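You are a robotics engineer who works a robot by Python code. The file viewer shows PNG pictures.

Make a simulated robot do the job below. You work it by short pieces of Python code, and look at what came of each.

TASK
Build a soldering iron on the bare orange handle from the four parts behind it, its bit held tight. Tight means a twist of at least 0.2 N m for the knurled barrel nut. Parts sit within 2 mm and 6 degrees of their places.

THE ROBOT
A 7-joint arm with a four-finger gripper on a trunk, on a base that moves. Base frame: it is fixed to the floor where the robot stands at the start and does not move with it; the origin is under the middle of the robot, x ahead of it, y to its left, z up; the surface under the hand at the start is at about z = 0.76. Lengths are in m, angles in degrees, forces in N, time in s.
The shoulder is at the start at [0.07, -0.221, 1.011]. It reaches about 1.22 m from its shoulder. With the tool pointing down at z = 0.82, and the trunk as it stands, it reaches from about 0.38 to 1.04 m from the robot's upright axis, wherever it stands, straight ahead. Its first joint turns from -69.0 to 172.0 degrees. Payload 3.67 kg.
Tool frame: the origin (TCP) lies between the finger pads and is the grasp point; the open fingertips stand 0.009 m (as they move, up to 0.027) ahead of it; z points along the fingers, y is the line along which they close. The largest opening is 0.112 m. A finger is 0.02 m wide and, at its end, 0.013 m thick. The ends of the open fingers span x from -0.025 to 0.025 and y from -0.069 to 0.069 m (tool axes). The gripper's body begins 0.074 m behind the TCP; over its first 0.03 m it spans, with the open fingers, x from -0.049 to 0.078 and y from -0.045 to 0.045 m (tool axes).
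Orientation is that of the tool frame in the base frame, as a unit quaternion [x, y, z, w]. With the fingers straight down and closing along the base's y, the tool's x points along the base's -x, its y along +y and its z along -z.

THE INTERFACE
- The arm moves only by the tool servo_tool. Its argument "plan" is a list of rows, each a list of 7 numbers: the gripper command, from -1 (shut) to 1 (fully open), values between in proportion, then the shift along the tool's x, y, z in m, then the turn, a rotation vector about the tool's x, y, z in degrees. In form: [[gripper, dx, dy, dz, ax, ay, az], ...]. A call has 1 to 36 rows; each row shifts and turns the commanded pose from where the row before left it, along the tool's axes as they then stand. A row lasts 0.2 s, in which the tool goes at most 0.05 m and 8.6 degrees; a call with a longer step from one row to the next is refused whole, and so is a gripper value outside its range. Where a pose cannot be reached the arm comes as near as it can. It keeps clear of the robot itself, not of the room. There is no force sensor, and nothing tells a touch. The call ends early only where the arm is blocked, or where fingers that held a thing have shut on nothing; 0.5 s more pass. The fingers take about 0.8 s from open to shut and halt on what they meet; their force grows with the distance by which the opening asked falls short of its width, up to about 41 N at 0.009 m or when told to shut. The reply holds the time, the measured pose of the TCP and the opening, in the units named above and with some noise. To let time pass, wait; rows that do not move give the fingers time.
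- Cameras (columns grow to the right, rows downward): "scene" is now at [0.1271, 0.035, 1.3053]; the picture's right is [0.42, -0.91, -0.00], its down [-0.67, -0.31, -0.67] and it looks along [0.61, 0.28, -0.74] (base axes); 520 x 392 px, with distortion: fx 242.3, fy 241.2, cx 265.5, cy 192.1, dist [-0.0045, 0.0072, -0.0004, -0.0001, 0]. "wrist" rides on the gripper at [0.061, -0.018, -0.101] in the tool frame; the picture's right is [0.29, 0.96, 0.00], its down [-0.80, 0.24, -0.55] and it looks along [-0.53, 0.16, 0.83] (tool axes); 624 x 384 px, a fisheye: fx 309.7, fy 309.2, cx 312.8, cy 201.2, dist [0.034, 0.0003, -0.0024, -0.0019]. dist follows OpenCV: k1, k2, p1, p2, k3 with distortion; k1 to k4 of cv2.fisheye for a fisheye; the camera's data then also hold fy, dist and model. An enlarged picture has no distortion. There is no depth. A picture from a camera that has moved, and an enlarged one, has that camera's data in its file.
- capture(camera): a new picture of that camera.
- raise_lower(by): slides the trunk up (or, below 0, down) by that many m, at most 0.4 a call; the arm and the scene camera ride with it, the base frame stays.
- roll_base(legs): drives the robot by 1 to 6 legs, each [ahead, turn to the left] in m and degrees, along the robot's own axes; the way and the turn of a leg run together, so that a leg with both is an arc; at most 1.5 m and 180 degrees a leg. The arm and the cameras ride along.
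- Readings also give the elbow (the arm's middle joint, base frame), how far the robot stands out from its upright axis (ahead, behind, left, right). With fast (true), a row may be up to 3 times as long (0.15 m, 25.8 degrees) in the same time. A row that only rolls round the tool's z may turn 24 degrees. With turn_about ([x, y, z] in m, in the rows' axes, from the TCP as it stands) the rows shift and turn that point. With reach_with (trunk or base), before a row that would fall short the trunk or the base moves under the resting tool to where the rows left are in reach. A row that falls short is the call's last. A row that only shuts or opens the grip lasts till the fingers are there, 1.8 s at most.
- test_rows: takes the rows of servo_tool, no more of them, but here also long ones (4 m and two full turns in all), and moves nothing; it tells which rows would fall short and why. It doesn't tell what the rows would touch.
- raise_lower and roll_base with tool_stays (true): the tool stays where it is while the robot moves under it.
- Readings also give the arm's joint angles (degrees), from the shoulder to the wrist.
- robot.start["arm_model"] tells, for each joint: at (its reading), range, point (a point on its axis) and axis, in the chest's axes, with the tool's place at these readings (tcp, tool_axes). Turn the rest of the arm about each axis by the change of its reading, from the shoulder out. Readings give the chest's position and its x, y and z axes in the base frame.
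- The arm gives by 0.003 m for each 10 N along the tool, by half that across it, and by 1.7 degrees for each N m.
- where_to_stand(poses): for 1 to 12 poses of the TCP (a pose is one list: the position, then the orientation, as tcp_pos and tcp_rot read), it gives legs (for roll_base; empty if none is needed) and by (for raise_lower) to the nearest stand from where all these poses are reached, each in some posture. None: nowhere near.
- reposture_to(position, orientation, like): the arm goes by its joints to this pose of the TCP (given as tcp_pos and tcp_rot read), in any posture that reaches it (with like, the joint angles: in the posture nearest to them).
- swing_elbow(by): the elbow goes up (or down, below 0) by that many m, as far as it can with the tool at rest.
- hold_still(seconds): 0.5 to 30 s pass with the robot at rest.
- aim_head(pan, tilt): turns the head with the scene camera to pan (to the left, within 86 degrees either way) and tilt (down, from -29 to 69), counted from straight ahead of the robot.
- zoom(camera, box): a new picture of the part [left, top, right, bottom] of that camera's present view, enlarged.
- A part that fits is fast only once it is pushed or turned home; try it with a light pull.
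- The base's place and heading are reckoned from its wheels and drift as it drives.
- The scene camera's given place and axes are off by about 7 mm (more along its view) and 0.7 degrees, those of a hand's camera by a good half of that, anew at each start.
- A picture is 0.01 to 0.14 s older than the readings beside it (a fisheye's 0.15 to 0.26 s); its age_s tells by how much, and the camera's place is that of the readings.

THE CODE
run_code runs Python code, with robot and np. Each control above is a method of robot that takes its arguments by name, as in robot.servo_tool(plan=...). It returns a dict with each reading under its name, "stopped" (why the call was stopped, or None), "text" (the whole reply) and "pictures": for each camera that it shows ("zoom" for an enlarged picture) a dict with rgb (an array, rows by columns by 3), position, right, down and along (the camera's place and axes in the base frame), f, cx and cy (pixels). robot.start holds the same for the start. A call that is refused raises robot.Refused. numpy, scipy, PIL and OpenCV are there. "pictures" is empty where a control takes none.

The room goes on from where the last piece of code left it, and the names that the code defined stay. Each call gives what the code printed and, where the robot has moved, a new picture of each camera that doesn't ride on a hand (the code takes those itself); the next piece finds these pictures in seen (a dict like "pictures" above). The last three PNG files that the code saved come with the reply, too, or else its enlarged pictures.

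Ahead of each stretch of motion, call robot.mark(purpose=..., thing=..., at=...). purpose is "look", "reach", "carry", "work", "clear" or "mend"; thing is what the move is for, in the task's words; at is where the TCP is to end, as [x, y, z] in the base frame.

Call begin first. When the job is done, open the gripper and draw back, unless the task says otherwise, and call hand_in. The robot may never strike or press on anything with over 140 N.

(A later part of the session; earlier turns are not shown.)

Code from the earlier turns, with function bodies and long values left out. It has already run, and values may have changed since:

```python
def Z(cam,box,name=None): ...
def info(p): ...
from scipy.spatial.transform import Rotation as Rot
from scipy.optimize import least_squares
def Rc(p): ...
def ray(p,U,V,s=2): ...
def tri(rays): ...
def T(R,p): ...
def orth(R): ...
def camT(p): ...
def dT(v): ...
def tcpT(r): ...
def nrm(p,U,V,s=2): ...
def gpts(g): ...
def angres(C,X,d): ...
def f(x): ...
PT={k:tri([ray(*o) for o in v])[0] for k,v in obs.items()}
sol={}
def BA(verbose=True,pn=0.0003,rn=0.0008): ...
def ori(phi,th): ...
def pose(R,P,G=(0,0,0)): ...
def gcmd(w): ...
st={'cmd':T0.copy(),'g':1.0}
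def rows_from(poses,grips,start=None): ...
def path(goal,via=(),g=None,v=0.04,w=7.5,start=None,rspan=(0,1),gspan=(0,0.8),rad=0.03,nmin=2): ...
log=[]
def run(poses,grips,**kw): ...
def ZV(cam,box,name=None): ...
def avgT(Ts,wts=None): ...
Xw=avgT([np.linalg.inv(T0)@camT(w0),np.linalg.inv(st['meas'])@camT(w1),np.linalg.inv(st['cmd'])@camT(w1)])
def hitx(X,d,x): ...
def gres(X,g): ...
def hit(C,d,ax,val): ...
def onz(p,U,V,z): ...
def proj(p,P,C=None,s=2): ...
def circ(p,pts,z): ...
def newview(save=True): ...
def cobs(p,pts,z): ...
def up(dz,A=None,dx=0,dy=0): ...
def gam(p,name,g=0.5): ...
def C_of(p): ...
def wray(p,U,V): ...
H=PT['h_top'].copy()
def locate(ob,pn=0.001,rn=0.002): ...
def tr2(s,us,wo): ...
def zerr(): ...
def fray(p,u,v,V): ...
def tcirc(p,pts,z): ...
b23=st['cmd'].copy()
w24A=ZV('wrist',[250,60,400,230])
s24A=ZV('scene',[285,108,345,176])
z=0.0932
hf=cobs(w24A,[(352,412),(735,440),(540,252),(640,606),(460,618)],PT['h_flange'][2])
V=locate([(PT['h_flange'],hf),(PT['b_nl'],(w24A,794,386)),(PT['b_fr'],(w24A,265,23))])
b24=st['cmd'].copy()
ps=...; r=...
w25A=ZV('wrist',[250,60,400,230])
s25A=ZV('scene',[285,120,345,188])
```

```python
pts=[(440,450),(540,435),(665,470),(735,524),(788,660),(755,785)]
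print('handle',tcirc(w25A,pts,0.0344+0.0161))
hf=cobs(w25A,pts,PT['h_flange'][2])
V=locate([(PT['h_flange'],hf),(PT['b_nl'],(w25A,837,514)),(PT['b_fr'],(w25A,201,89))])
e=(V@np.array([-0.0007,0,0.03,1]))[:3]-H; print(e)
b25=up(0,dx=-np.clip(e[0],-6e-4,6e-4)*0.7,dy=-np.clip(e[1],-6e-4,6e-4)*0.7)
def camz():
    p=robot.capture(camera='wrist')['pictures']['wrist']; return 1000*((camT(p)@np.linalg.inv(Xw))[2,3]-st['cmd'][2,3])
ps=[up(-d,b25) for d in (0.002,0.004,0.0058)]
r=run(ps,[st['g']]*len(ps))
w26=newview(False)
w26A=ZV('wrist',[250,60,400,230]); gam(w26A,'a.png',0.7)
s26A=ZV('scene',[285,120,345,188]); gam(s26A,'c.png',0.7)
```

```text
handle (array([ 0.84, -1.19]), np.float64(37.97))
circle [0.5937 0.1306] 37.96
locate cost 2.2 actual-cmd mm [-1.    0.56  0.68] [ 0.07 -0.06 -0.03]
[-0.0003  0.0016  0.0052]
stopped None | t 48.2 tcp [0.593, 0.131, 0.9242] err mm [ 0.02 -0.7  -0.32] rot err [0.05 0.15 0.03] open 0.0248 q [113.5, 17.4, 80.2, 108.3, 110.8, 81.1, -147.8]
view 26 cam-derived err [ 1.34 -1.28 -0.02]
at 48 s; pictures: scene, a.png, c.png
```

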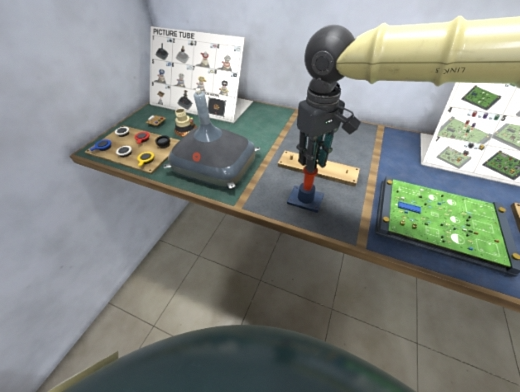

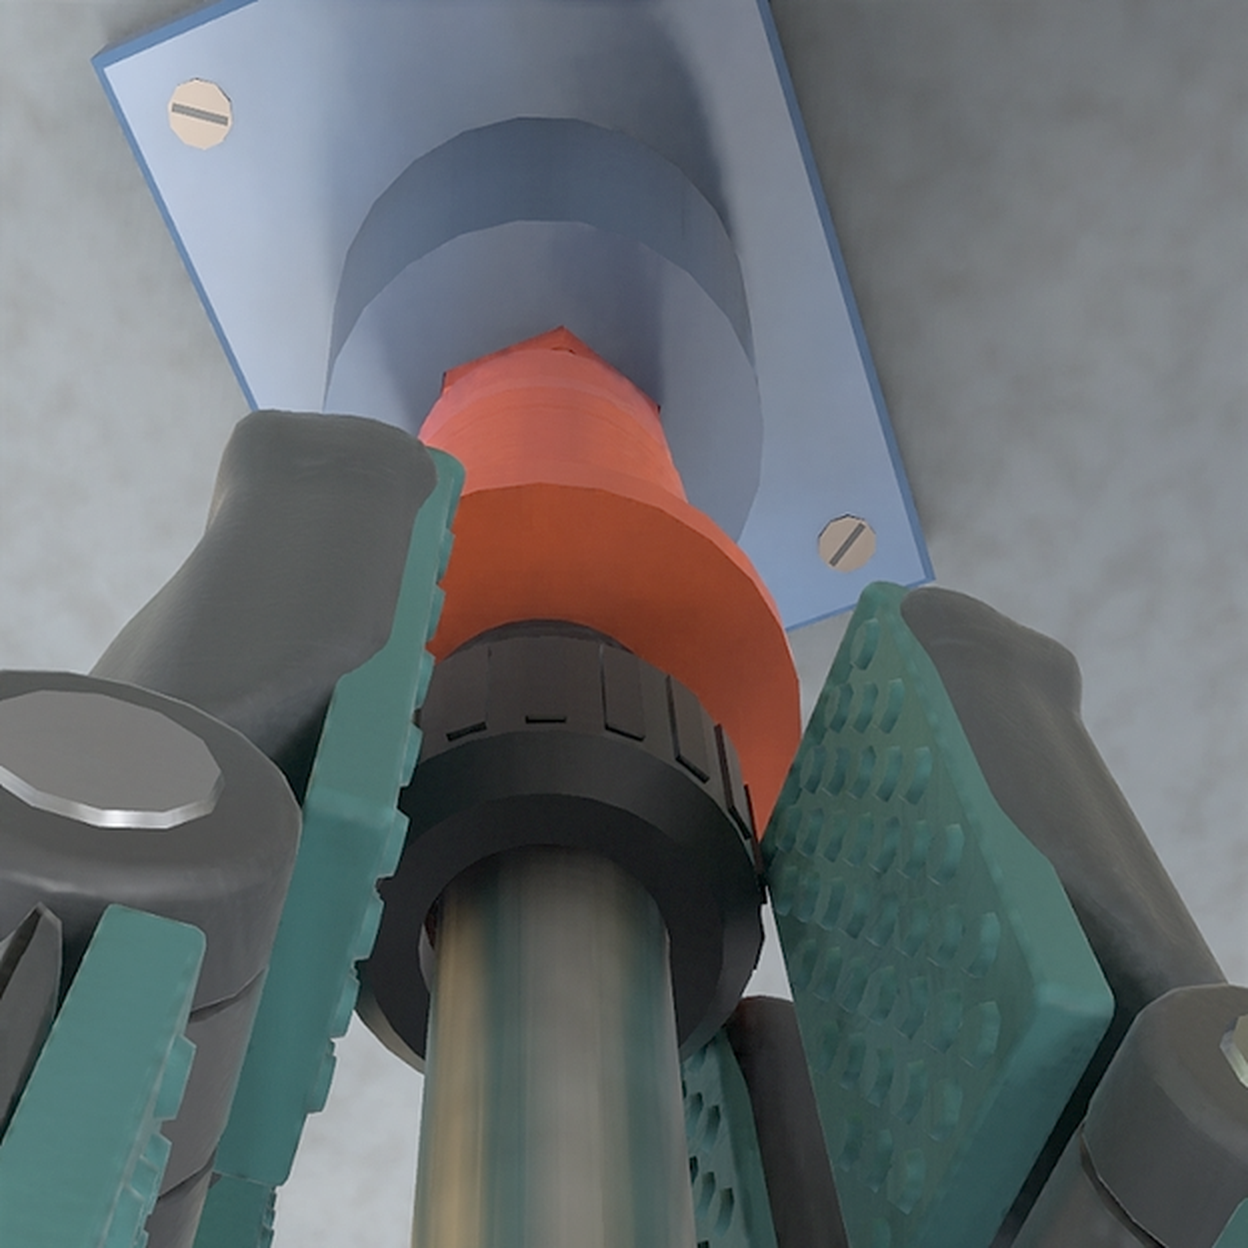

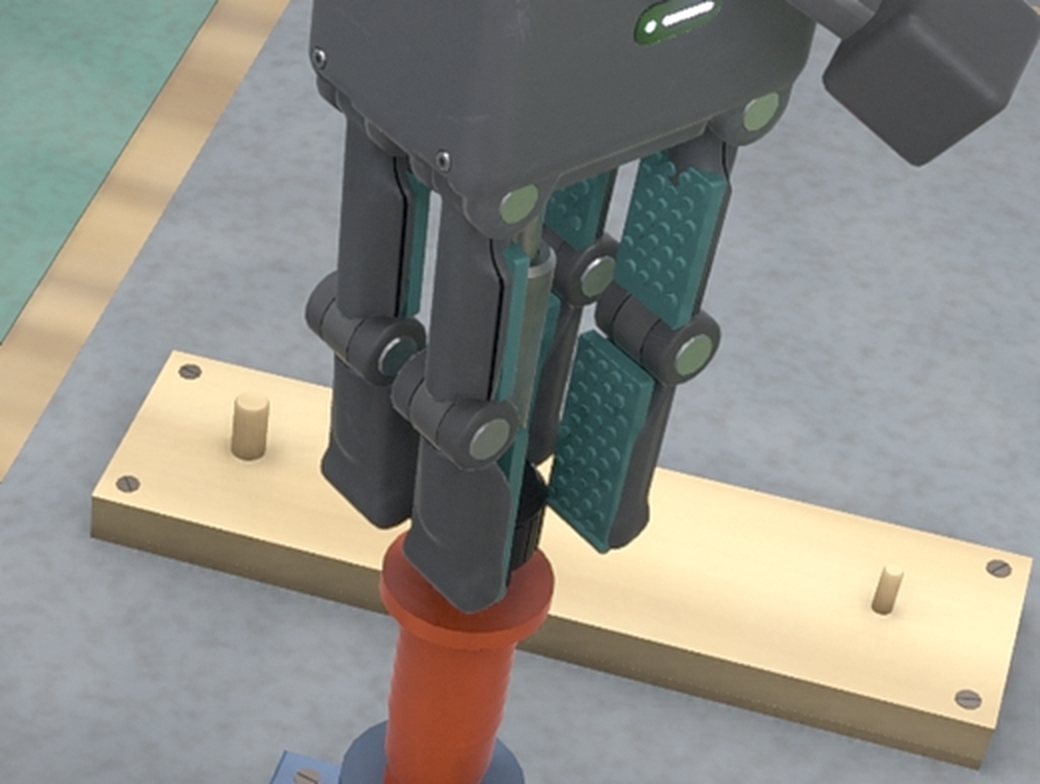

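```python
pts=[(458,494),(555,483),(680,513),(751,572),(801,715),(775,820)]
print('handle',tcirc(w26A,pts,0.0286+0.0161))
V=locate([(PT['h_flange'],cobs(w26A,pts,PT['h_flange'][2])),(PT['b_nl'],(w26A,847,544)),(PT['b_fr'],(w26A,199,114))]); print((V@np.array([-0.0007,0,0.032,1]))[:3]-H)
ps=[up(-d) for d in (0.002,0.0035,0.005)]
r=run(ps,[st['g']]*len(ps))
w27=newview()
w27A=ZV('wrist',[250,60,400,230]); gam(w27A,'a.png',0.7)
s27A=ZV('scene',[285,120,345,188]); gam(s27A,'c.png',0.7)
```

```text
handle (array([ 0.24, -0.02]), np.float64(37.15))
circle [0.5933 0.1309] 37.17
locate cost 3.2 actual-cmd mm [-0.48 -0.19  0.72] [-0.1   0.18 -0.04]
[ 0.0003  0.0003 -0.0026]
stopped None | t 48.9 tcp [0.5937, 0.1314, 0.924] err mm [ 0.72 -0.3   4.48] rot err [0.   0.   0.03] open 0.0248 q [113.5, 17.4, 80.2, 108.5, 110.5, 80.9, -147.6]
view 27 cam-derived err [ 0.13 -1.11  5.12]
at 49 s; pictures: scene, w.png, a.png, c.png
```

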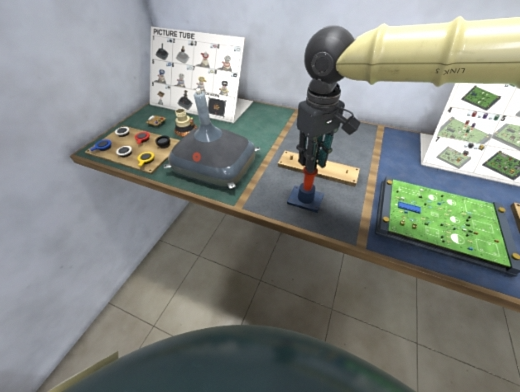

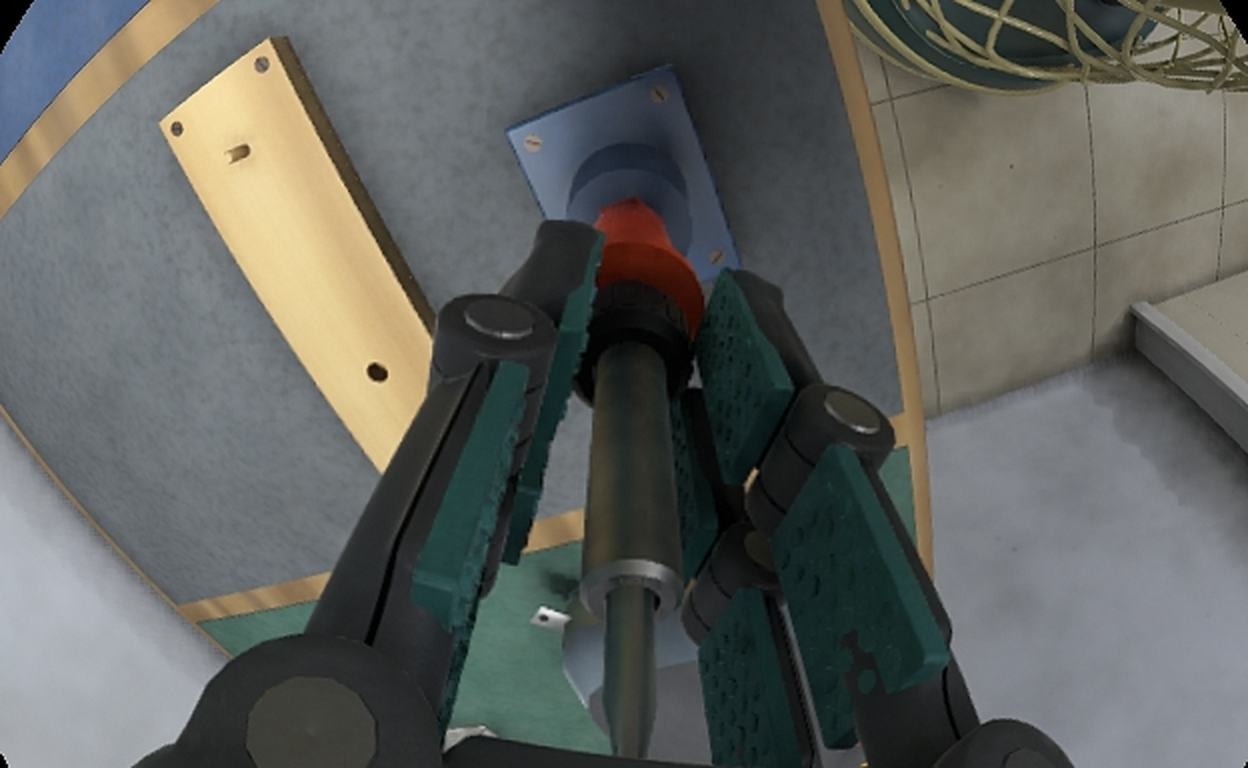

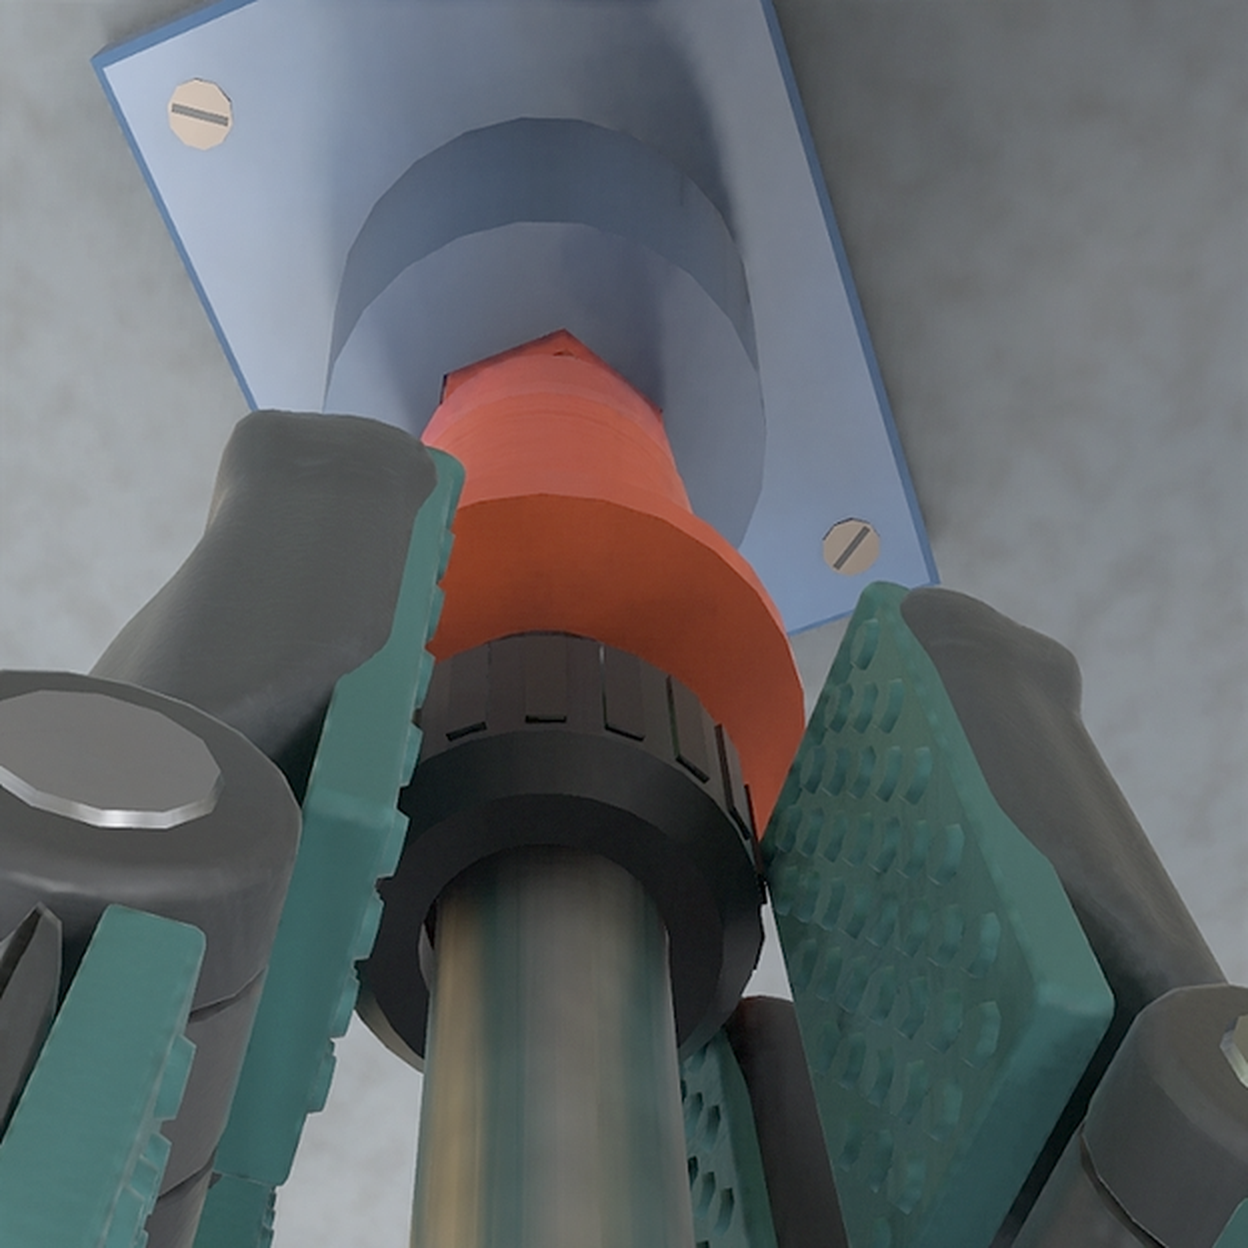

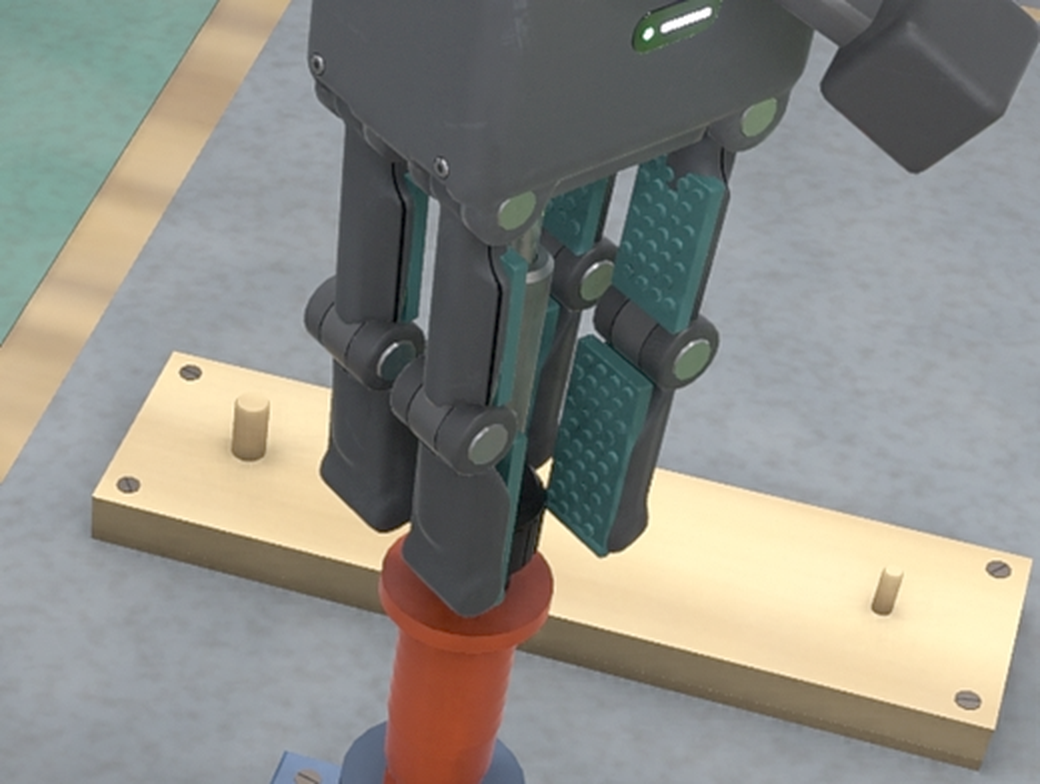

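```python
def run_rows(rows,**kw):
    r=robot.servo_tool(plan=[[float(x) for x in q] for q in rows],**kw)
    cur=st['cmd']
    for q in rows: cur=cur@dT(np.r_[q[1:4],np.radians(q[4:7])])
    st['cmd']=cur; st['g']=rows[-1][0]; st['r']=r; M=tcpT(r); st['meas']=M; log.append((cur.copy(),r))
    print('stopped',r['stopped'],'| t',r['clock'],'tcp',r['tcp_pos'],'err mm',np.round(1000*(M[:3,3]-cur[:3,3]),2),'rot err',np.round(np.degrees(Rot.from_matrix(M[:3,:3]@cur[:3,:3].T).as_rotvec()),2),'open',r['opening'],'q',r['joint angles'])
    return r
g=st['g']
robot.mark(purpose='work',thing='knurled barrel nut',at=(H+[0,0,0.026]).tolist())
rows=[[g,0,0,-0.0018,0,0,8]]+[[g,0,0,0.0001,0,0,a] for a in (17,20,20,20,20,20,20)]
r=run_rows(rows)
w28=newview(False)
w28A=ZV('wrist',[250,60,400,230]); gam(w28A,'a.png',0.7)
s28A=ZV('scene',[285,120,345,188]); gam(s28A,'c.png',0.7)
```

```text
stopped None | t 50.9 tcp [0.5931, 0.1319, 0.9222] err mm [0.12 0.2  1.58] rot err [-0.08  0.08 -0.08] open 0.0248 q [130.8, 11.4, 61.3, 108.2, 126.3, 64.1, -12.2]
view 28 cam-derived err [-0.04 -0.06  3.3 ]
at 51 s; pictures: scene, a.png, c.png
```

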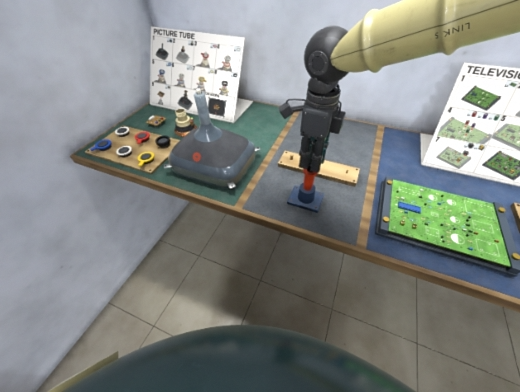

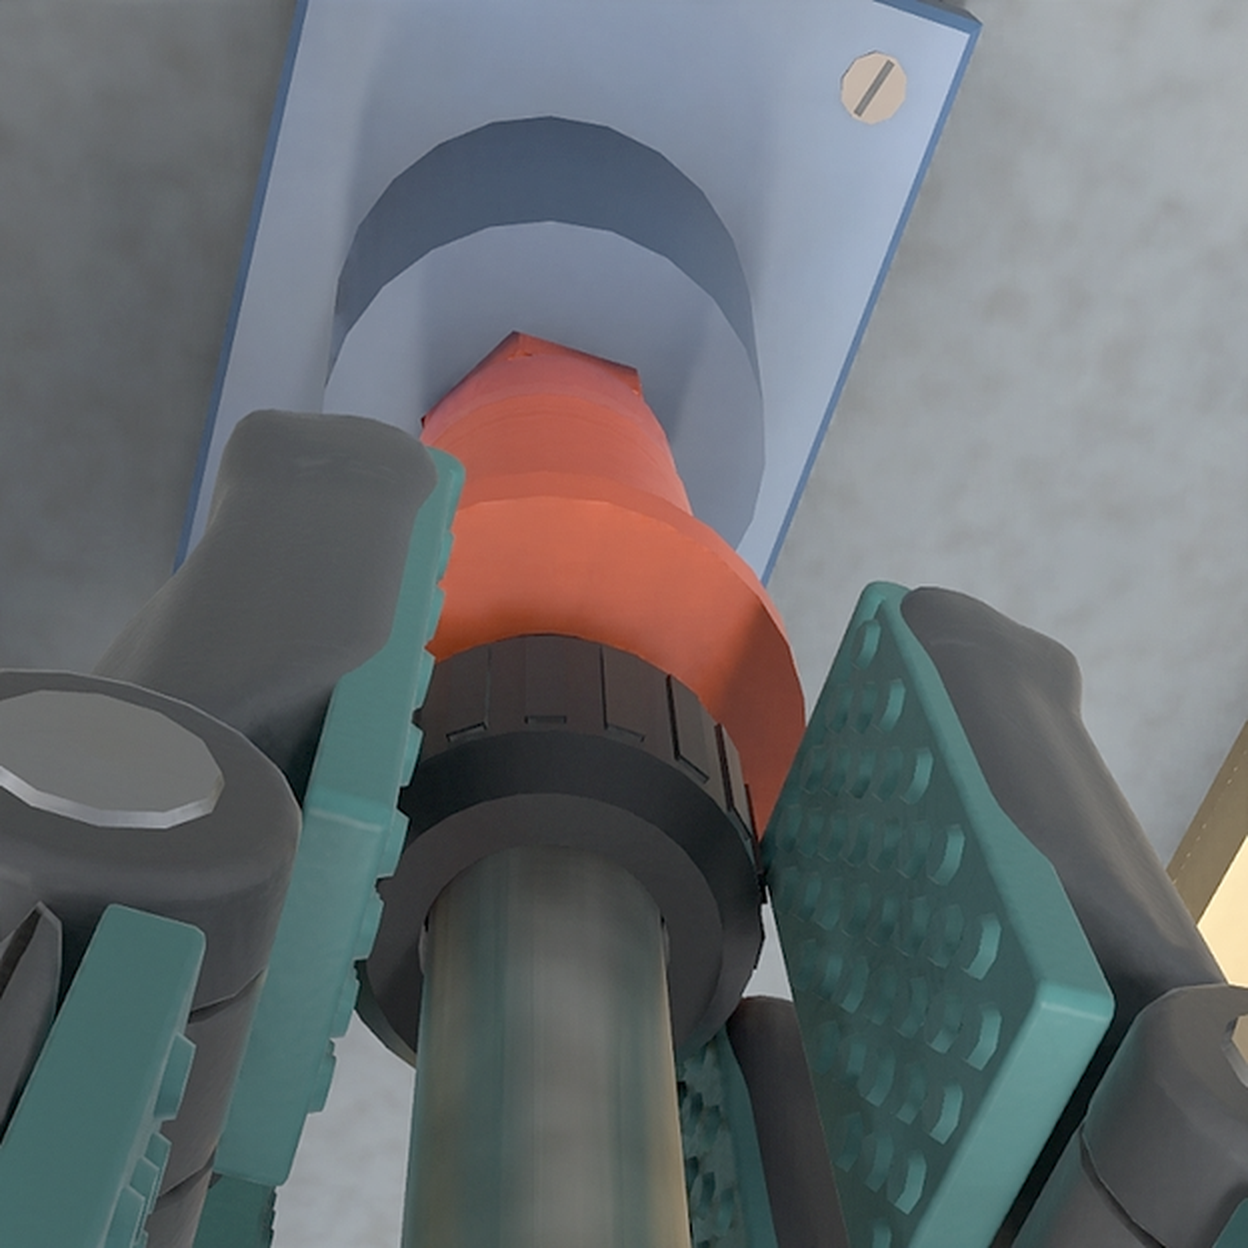

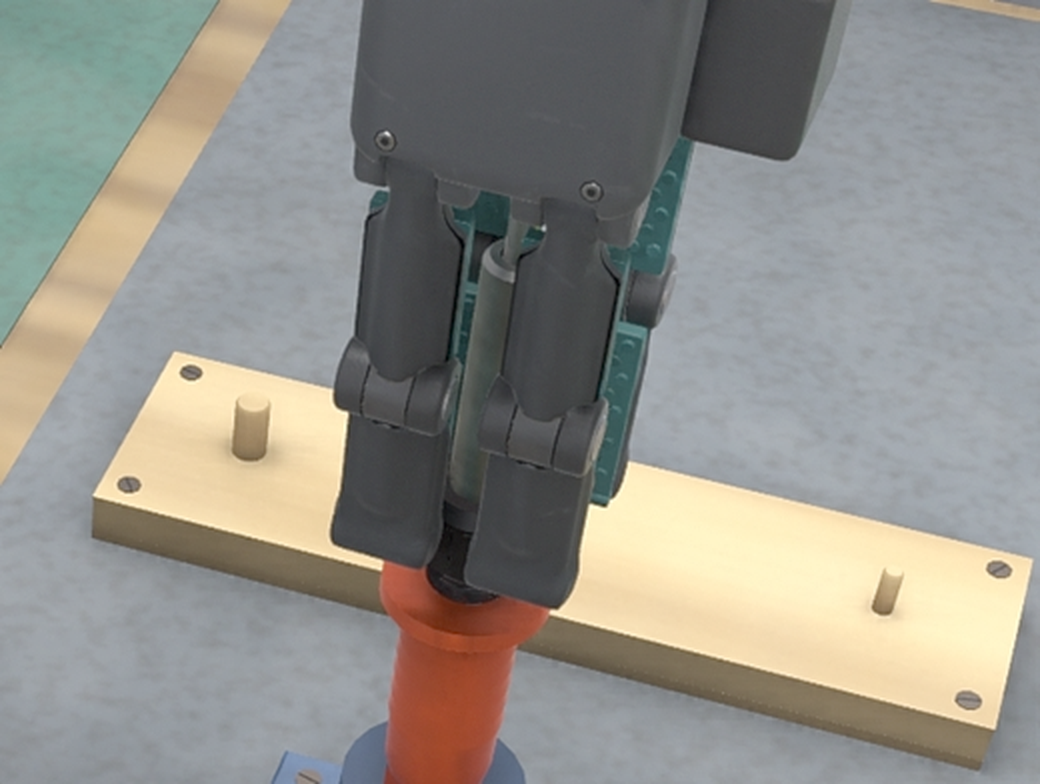

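```python
print(r.get("joints allow a turn about the tool's z of"))
rows=[[g,0,0,0.00005,0,0,a] for a in (15,23,23,23,23,23,23,22)]
print(robot.test_rows(plan=rows)['text'])
r=run_rows(rows)
w29=newview(False)
w29A=ZV('wrist',[250,60,400,230]); gam(w29A,'a.png',0.7)
s29A=ZV('scene',[285,120,345,188]); gam(s29A,'c.png',0.7)
print(r.get("joints allow a turn about the tool's z of"))
```

```text
[210.0, -170.0]
every row is in reach
stopped None | t 53.1 tcp [0.5943, 0.1305, 0.9223] err mm [ 1.32 -1.2   2.08] rot err [ 0.08 -0.08  0.11] open 0.0248 q [152.0, -7.1, 37.3, 108.5, 164.2, 45.9, 132.5]
view 29 cam-derived err [-0.12 -1.15  1.73]
[40.0, -350.0]
at 53 s; pictures: scene, a.png, c.png
```

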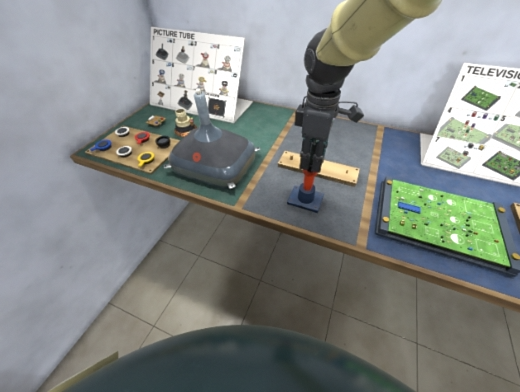

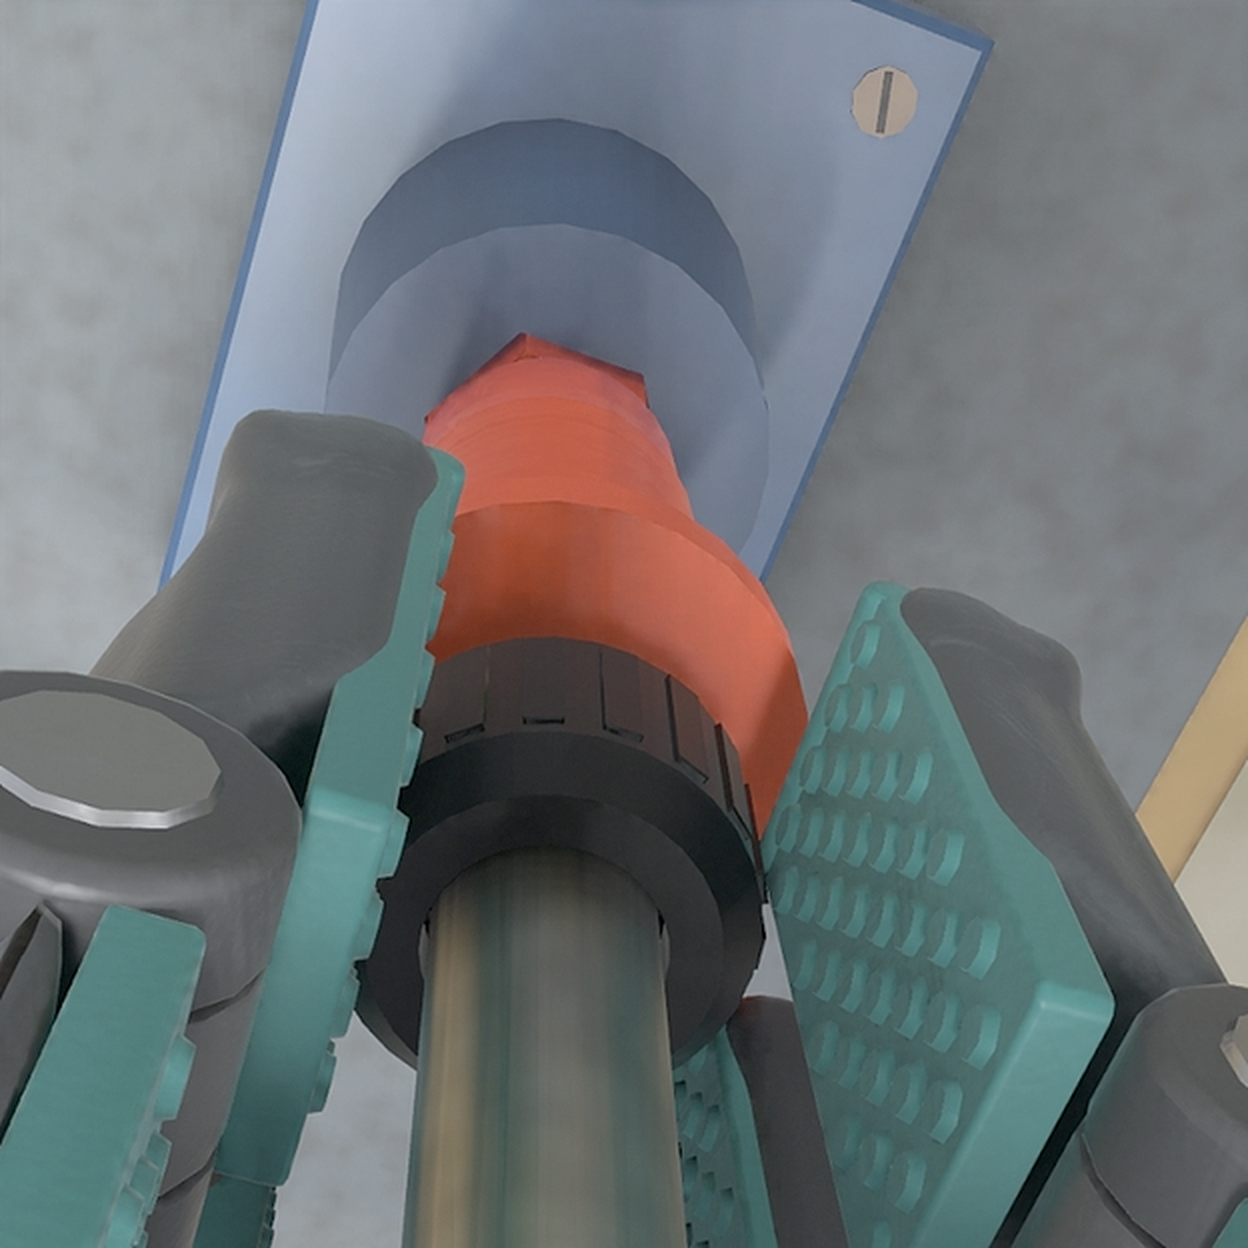

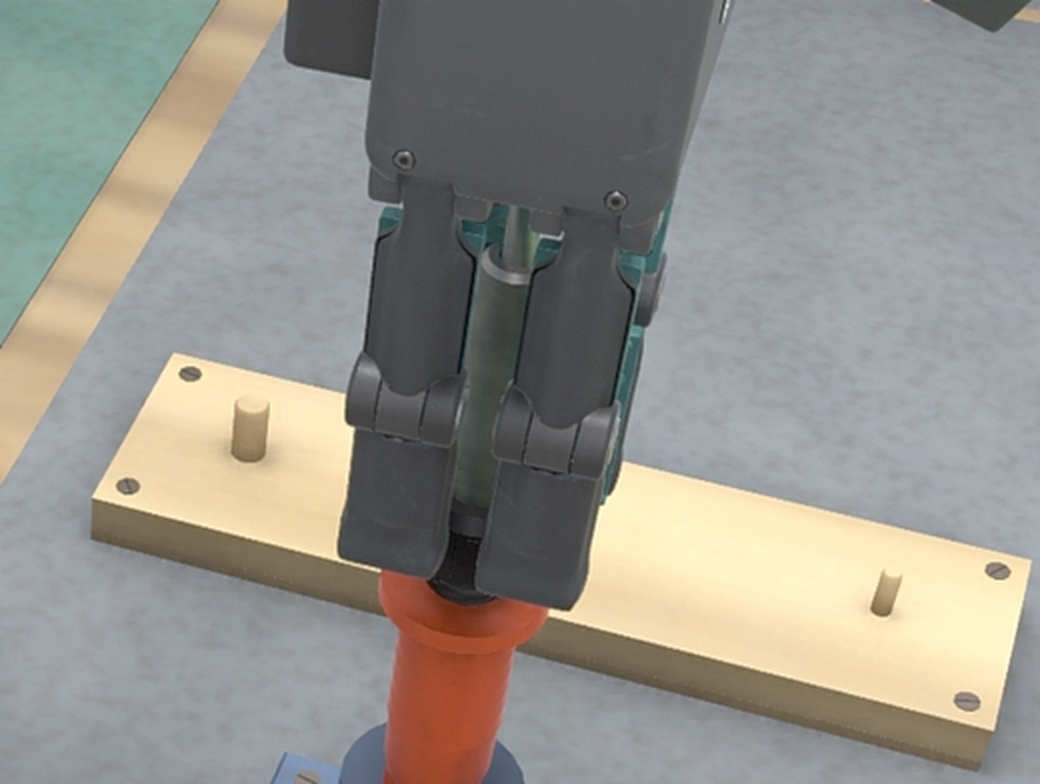

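```python
go=gcmd(0.038)
robot.mark(purpose='reach',thing='knurled barrel nut',at=(H+[0,0,0.026]).tolist())
rows=[[go,0,0,-0.0015,0,0,0],[go,0,0,0,0,0,0]]+[[go,0,0,0,0,0,-23]]*15
print(robot.test_rows(plan=rows)['text'])
r=run_rows(rows)
w30=newview()
w30A=ZV('wrist',[250,60,400,230]); gam(w30A,'a.png',0.7)
s30A=ZV('scene',[285,120,345,188]); gam(s30A,'c.png',0.7)
print(r.get("joints allow a turn about the tool's z of"))
```

```text
every row is in reach
stopped None | t 57.1 tcp [0.5946, 0.1302, 0.9215] err mm [ 1.62 -1.5  -0.22] rot err [ 0.07 -0.09  0.02] open 0.0387 q [107.0, 18.2, 86.8, 108.5, 106.0, 87.0, -170.5]
view 30 cam-derived err [ 0.26 -2.53  0.28]
[360.0, 0.0]
at 57 s; pictures: scene, w.png, a.png, c.png
```

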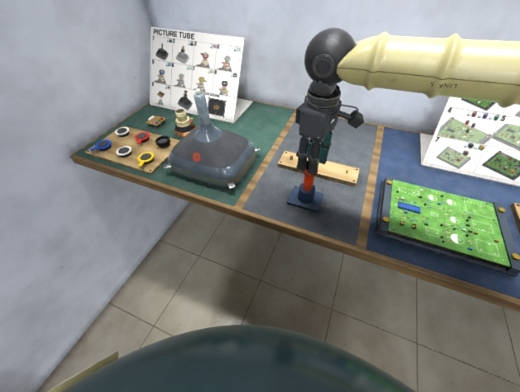

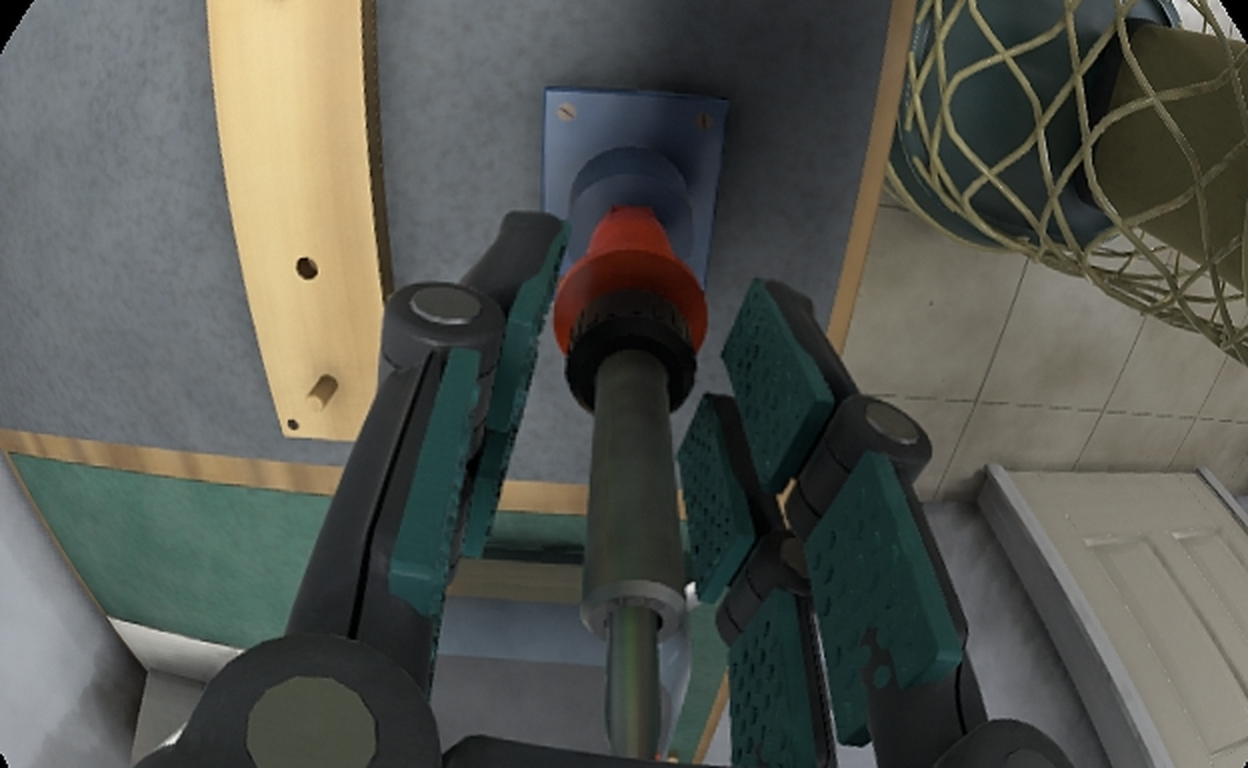

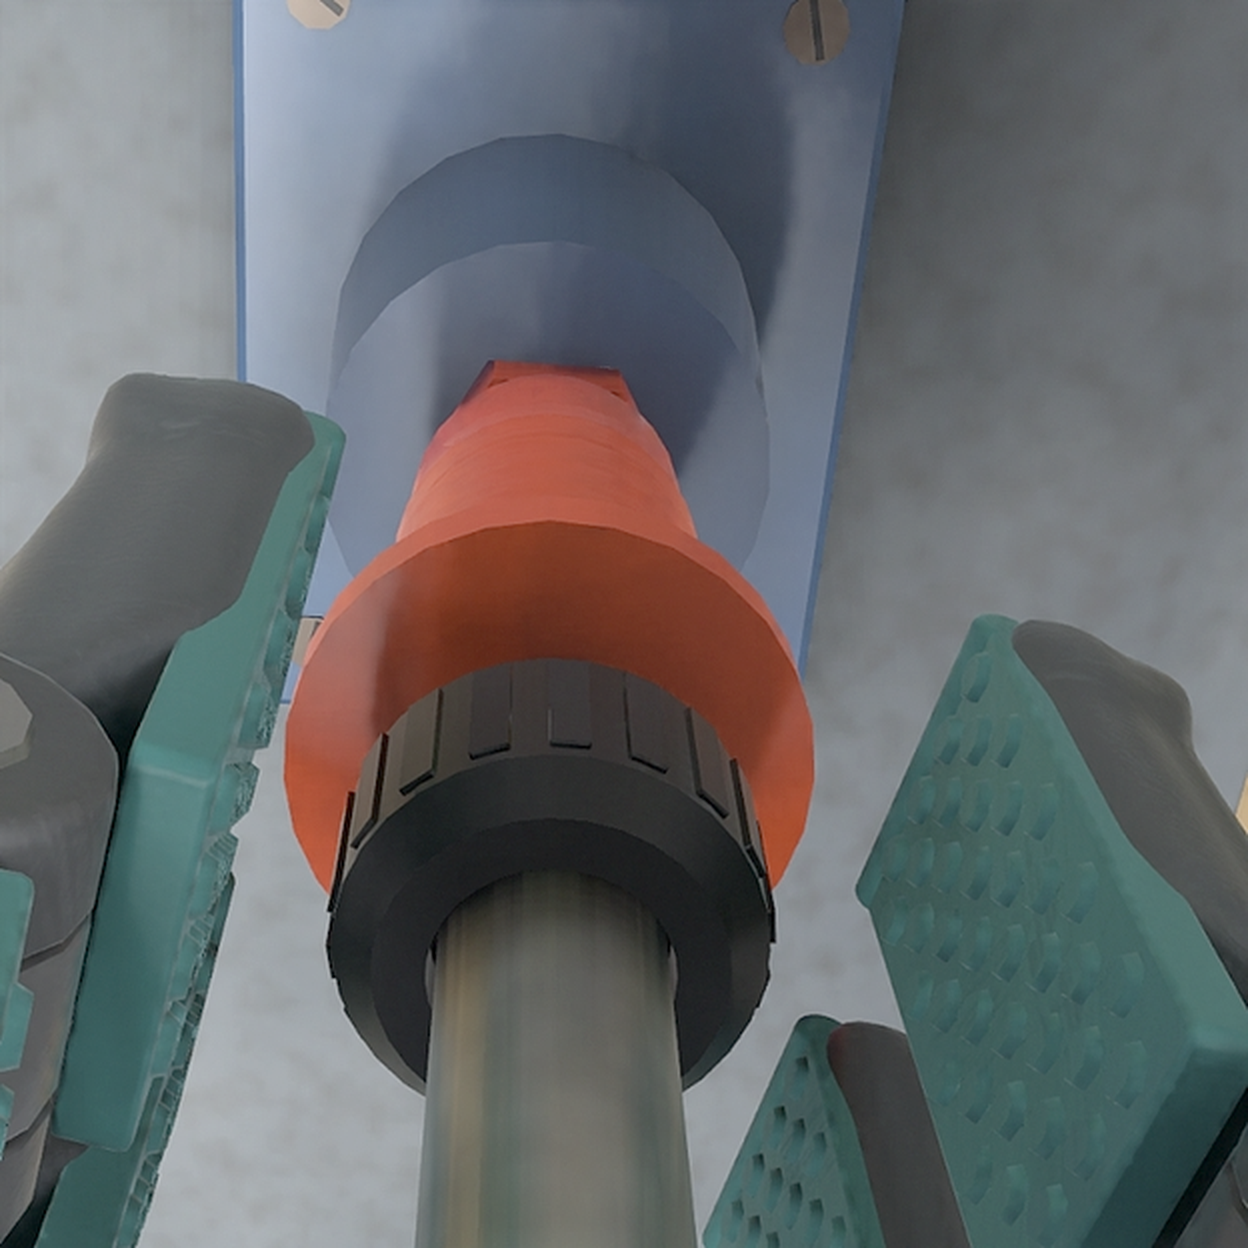

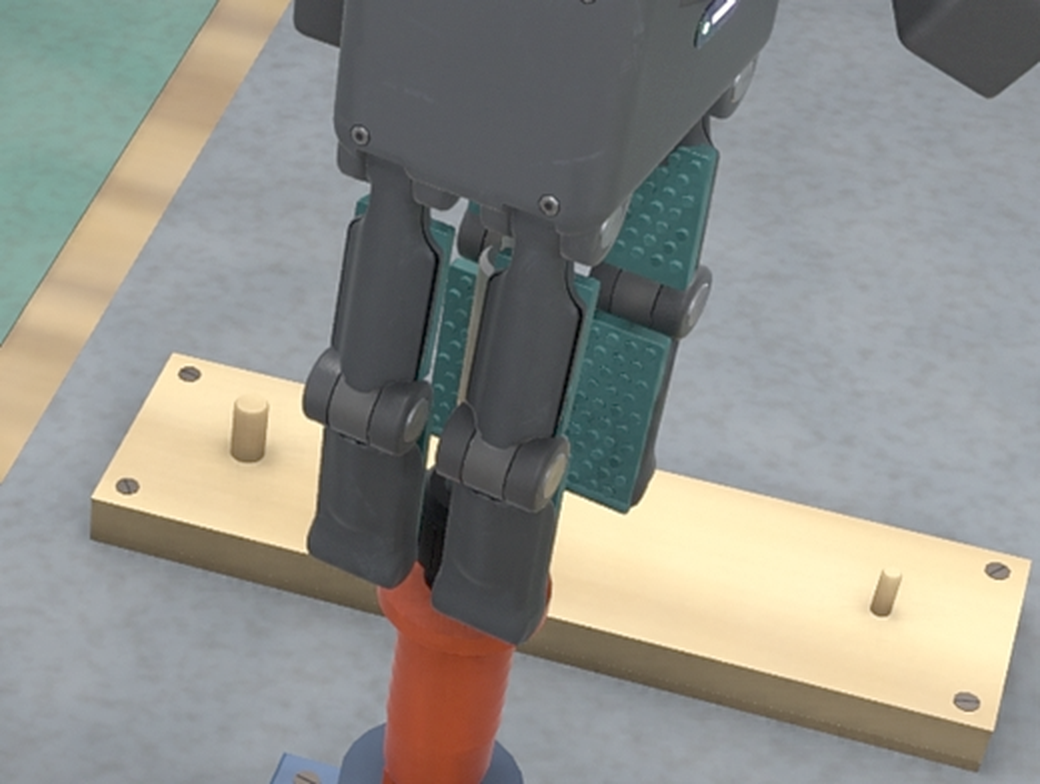

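```python
def gap(p,fl,nt):
    def f(x):
        o=[np.linalg.norm(hit(sol['X'],nrm(p,*u),2,x[2])[:2]-x[:2])-0.01903 for u in fl]
        o+=[np.linalg.norm(hit(sol['X'],nrm(p,*u),2,x[3])[:2]-x[:2])-0.01095 for u in nt]
        return np.r_[np.array(o)/0.0001,(x[0]+0.0007)/0.001]
    s=least_squares(f,[0,0,0.042,0.015],x_scale=0.001); print('axis',np.round(1000*s.x[:2],2),'flange z',round(1000*s.x[2],2),'nut top z',round(1000*s.x[3],2),'nut top over flange',round(1000*(s.x[2]-s.x[3]),2),'cost',round(s.cost,1))
gap(w27A,[(456,506),(545,493),(690,527),(752,582),(804,715)],[(547,794),(722,945),(400,862)])
gap(w29A,[(455,516),(555,501),(680,530),(755,590),(806,715)],[(547,795),(722,945),(400,862)])
gap(w30A,[(284,770),(814,760),(555,520),(328,895),(772,890)],[(370,975),(733,975),(553,818)])
sh=st['cmd'][:3,:3].T@np.array([-0.0003,0.0006,0.0003])
r=run_rows([[gcmd(0.033),*sh,0,0,0],[g,0,0,0,0,0,0]])
w31=newview(False); w31A=ZV('wrist',[250,60,400,230]); gam(w31A,'b.png',0.7)
robot.mark(purpose='work',thing='knurled barrel nut',at=(H+[0,0,0.025]).tolist())
rows=[[g,0,0,0.00012,0,0,23]]*15
r=run_rows(rows)
w32=newview(False)
w32A=ZV('wrist',[250,60,400,230]); gam(w32A,'a.png',0.7)
s32A=ZV('scene',[285,120,345,188]); gam(s32A,'c.png',0.7)
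```

```text
axis [-1.36  0.44] flange z 46.16 nut top z 16.31 nut top over flange 29.85 cost 4.5
axis [-1.3   0.43] flange z 44.24 nut top z 16.1 nut top over flange 28.14 cost 5.0
axis [-1.35  0.62] flange z 40.56 nut top z 13.23 nut top over flange 27.32 cost 1.9
stopped None | t 58.1 tcp [0.5944, 0.1305, 0.921] err mm [ 1.72 -1.8  -1.02] rot err [-0.09 -0.07  0.02] open 0.0256 q [107.0, 18.0, 86.8, 108.4, 106.0, 87.0, -170.5]
view 31 cam-derived err [ 1.08 -1.8  -1.86]
stopped None | t 61.6 tcp [0.5925, 0.1315, 0.919] err mm [-0.18 -0.8  -1.22] rot err [ 0.01 -0.16  0.03] open 0.0256 q [149.6, -4.2, 40.1, 108.6, 157.5, 47.0, 138.1]
view 32 cam-derived err [-0.17 -1.75 -0.06]
at 62 s; pictures: scene, b.png, a.png, c.png
```

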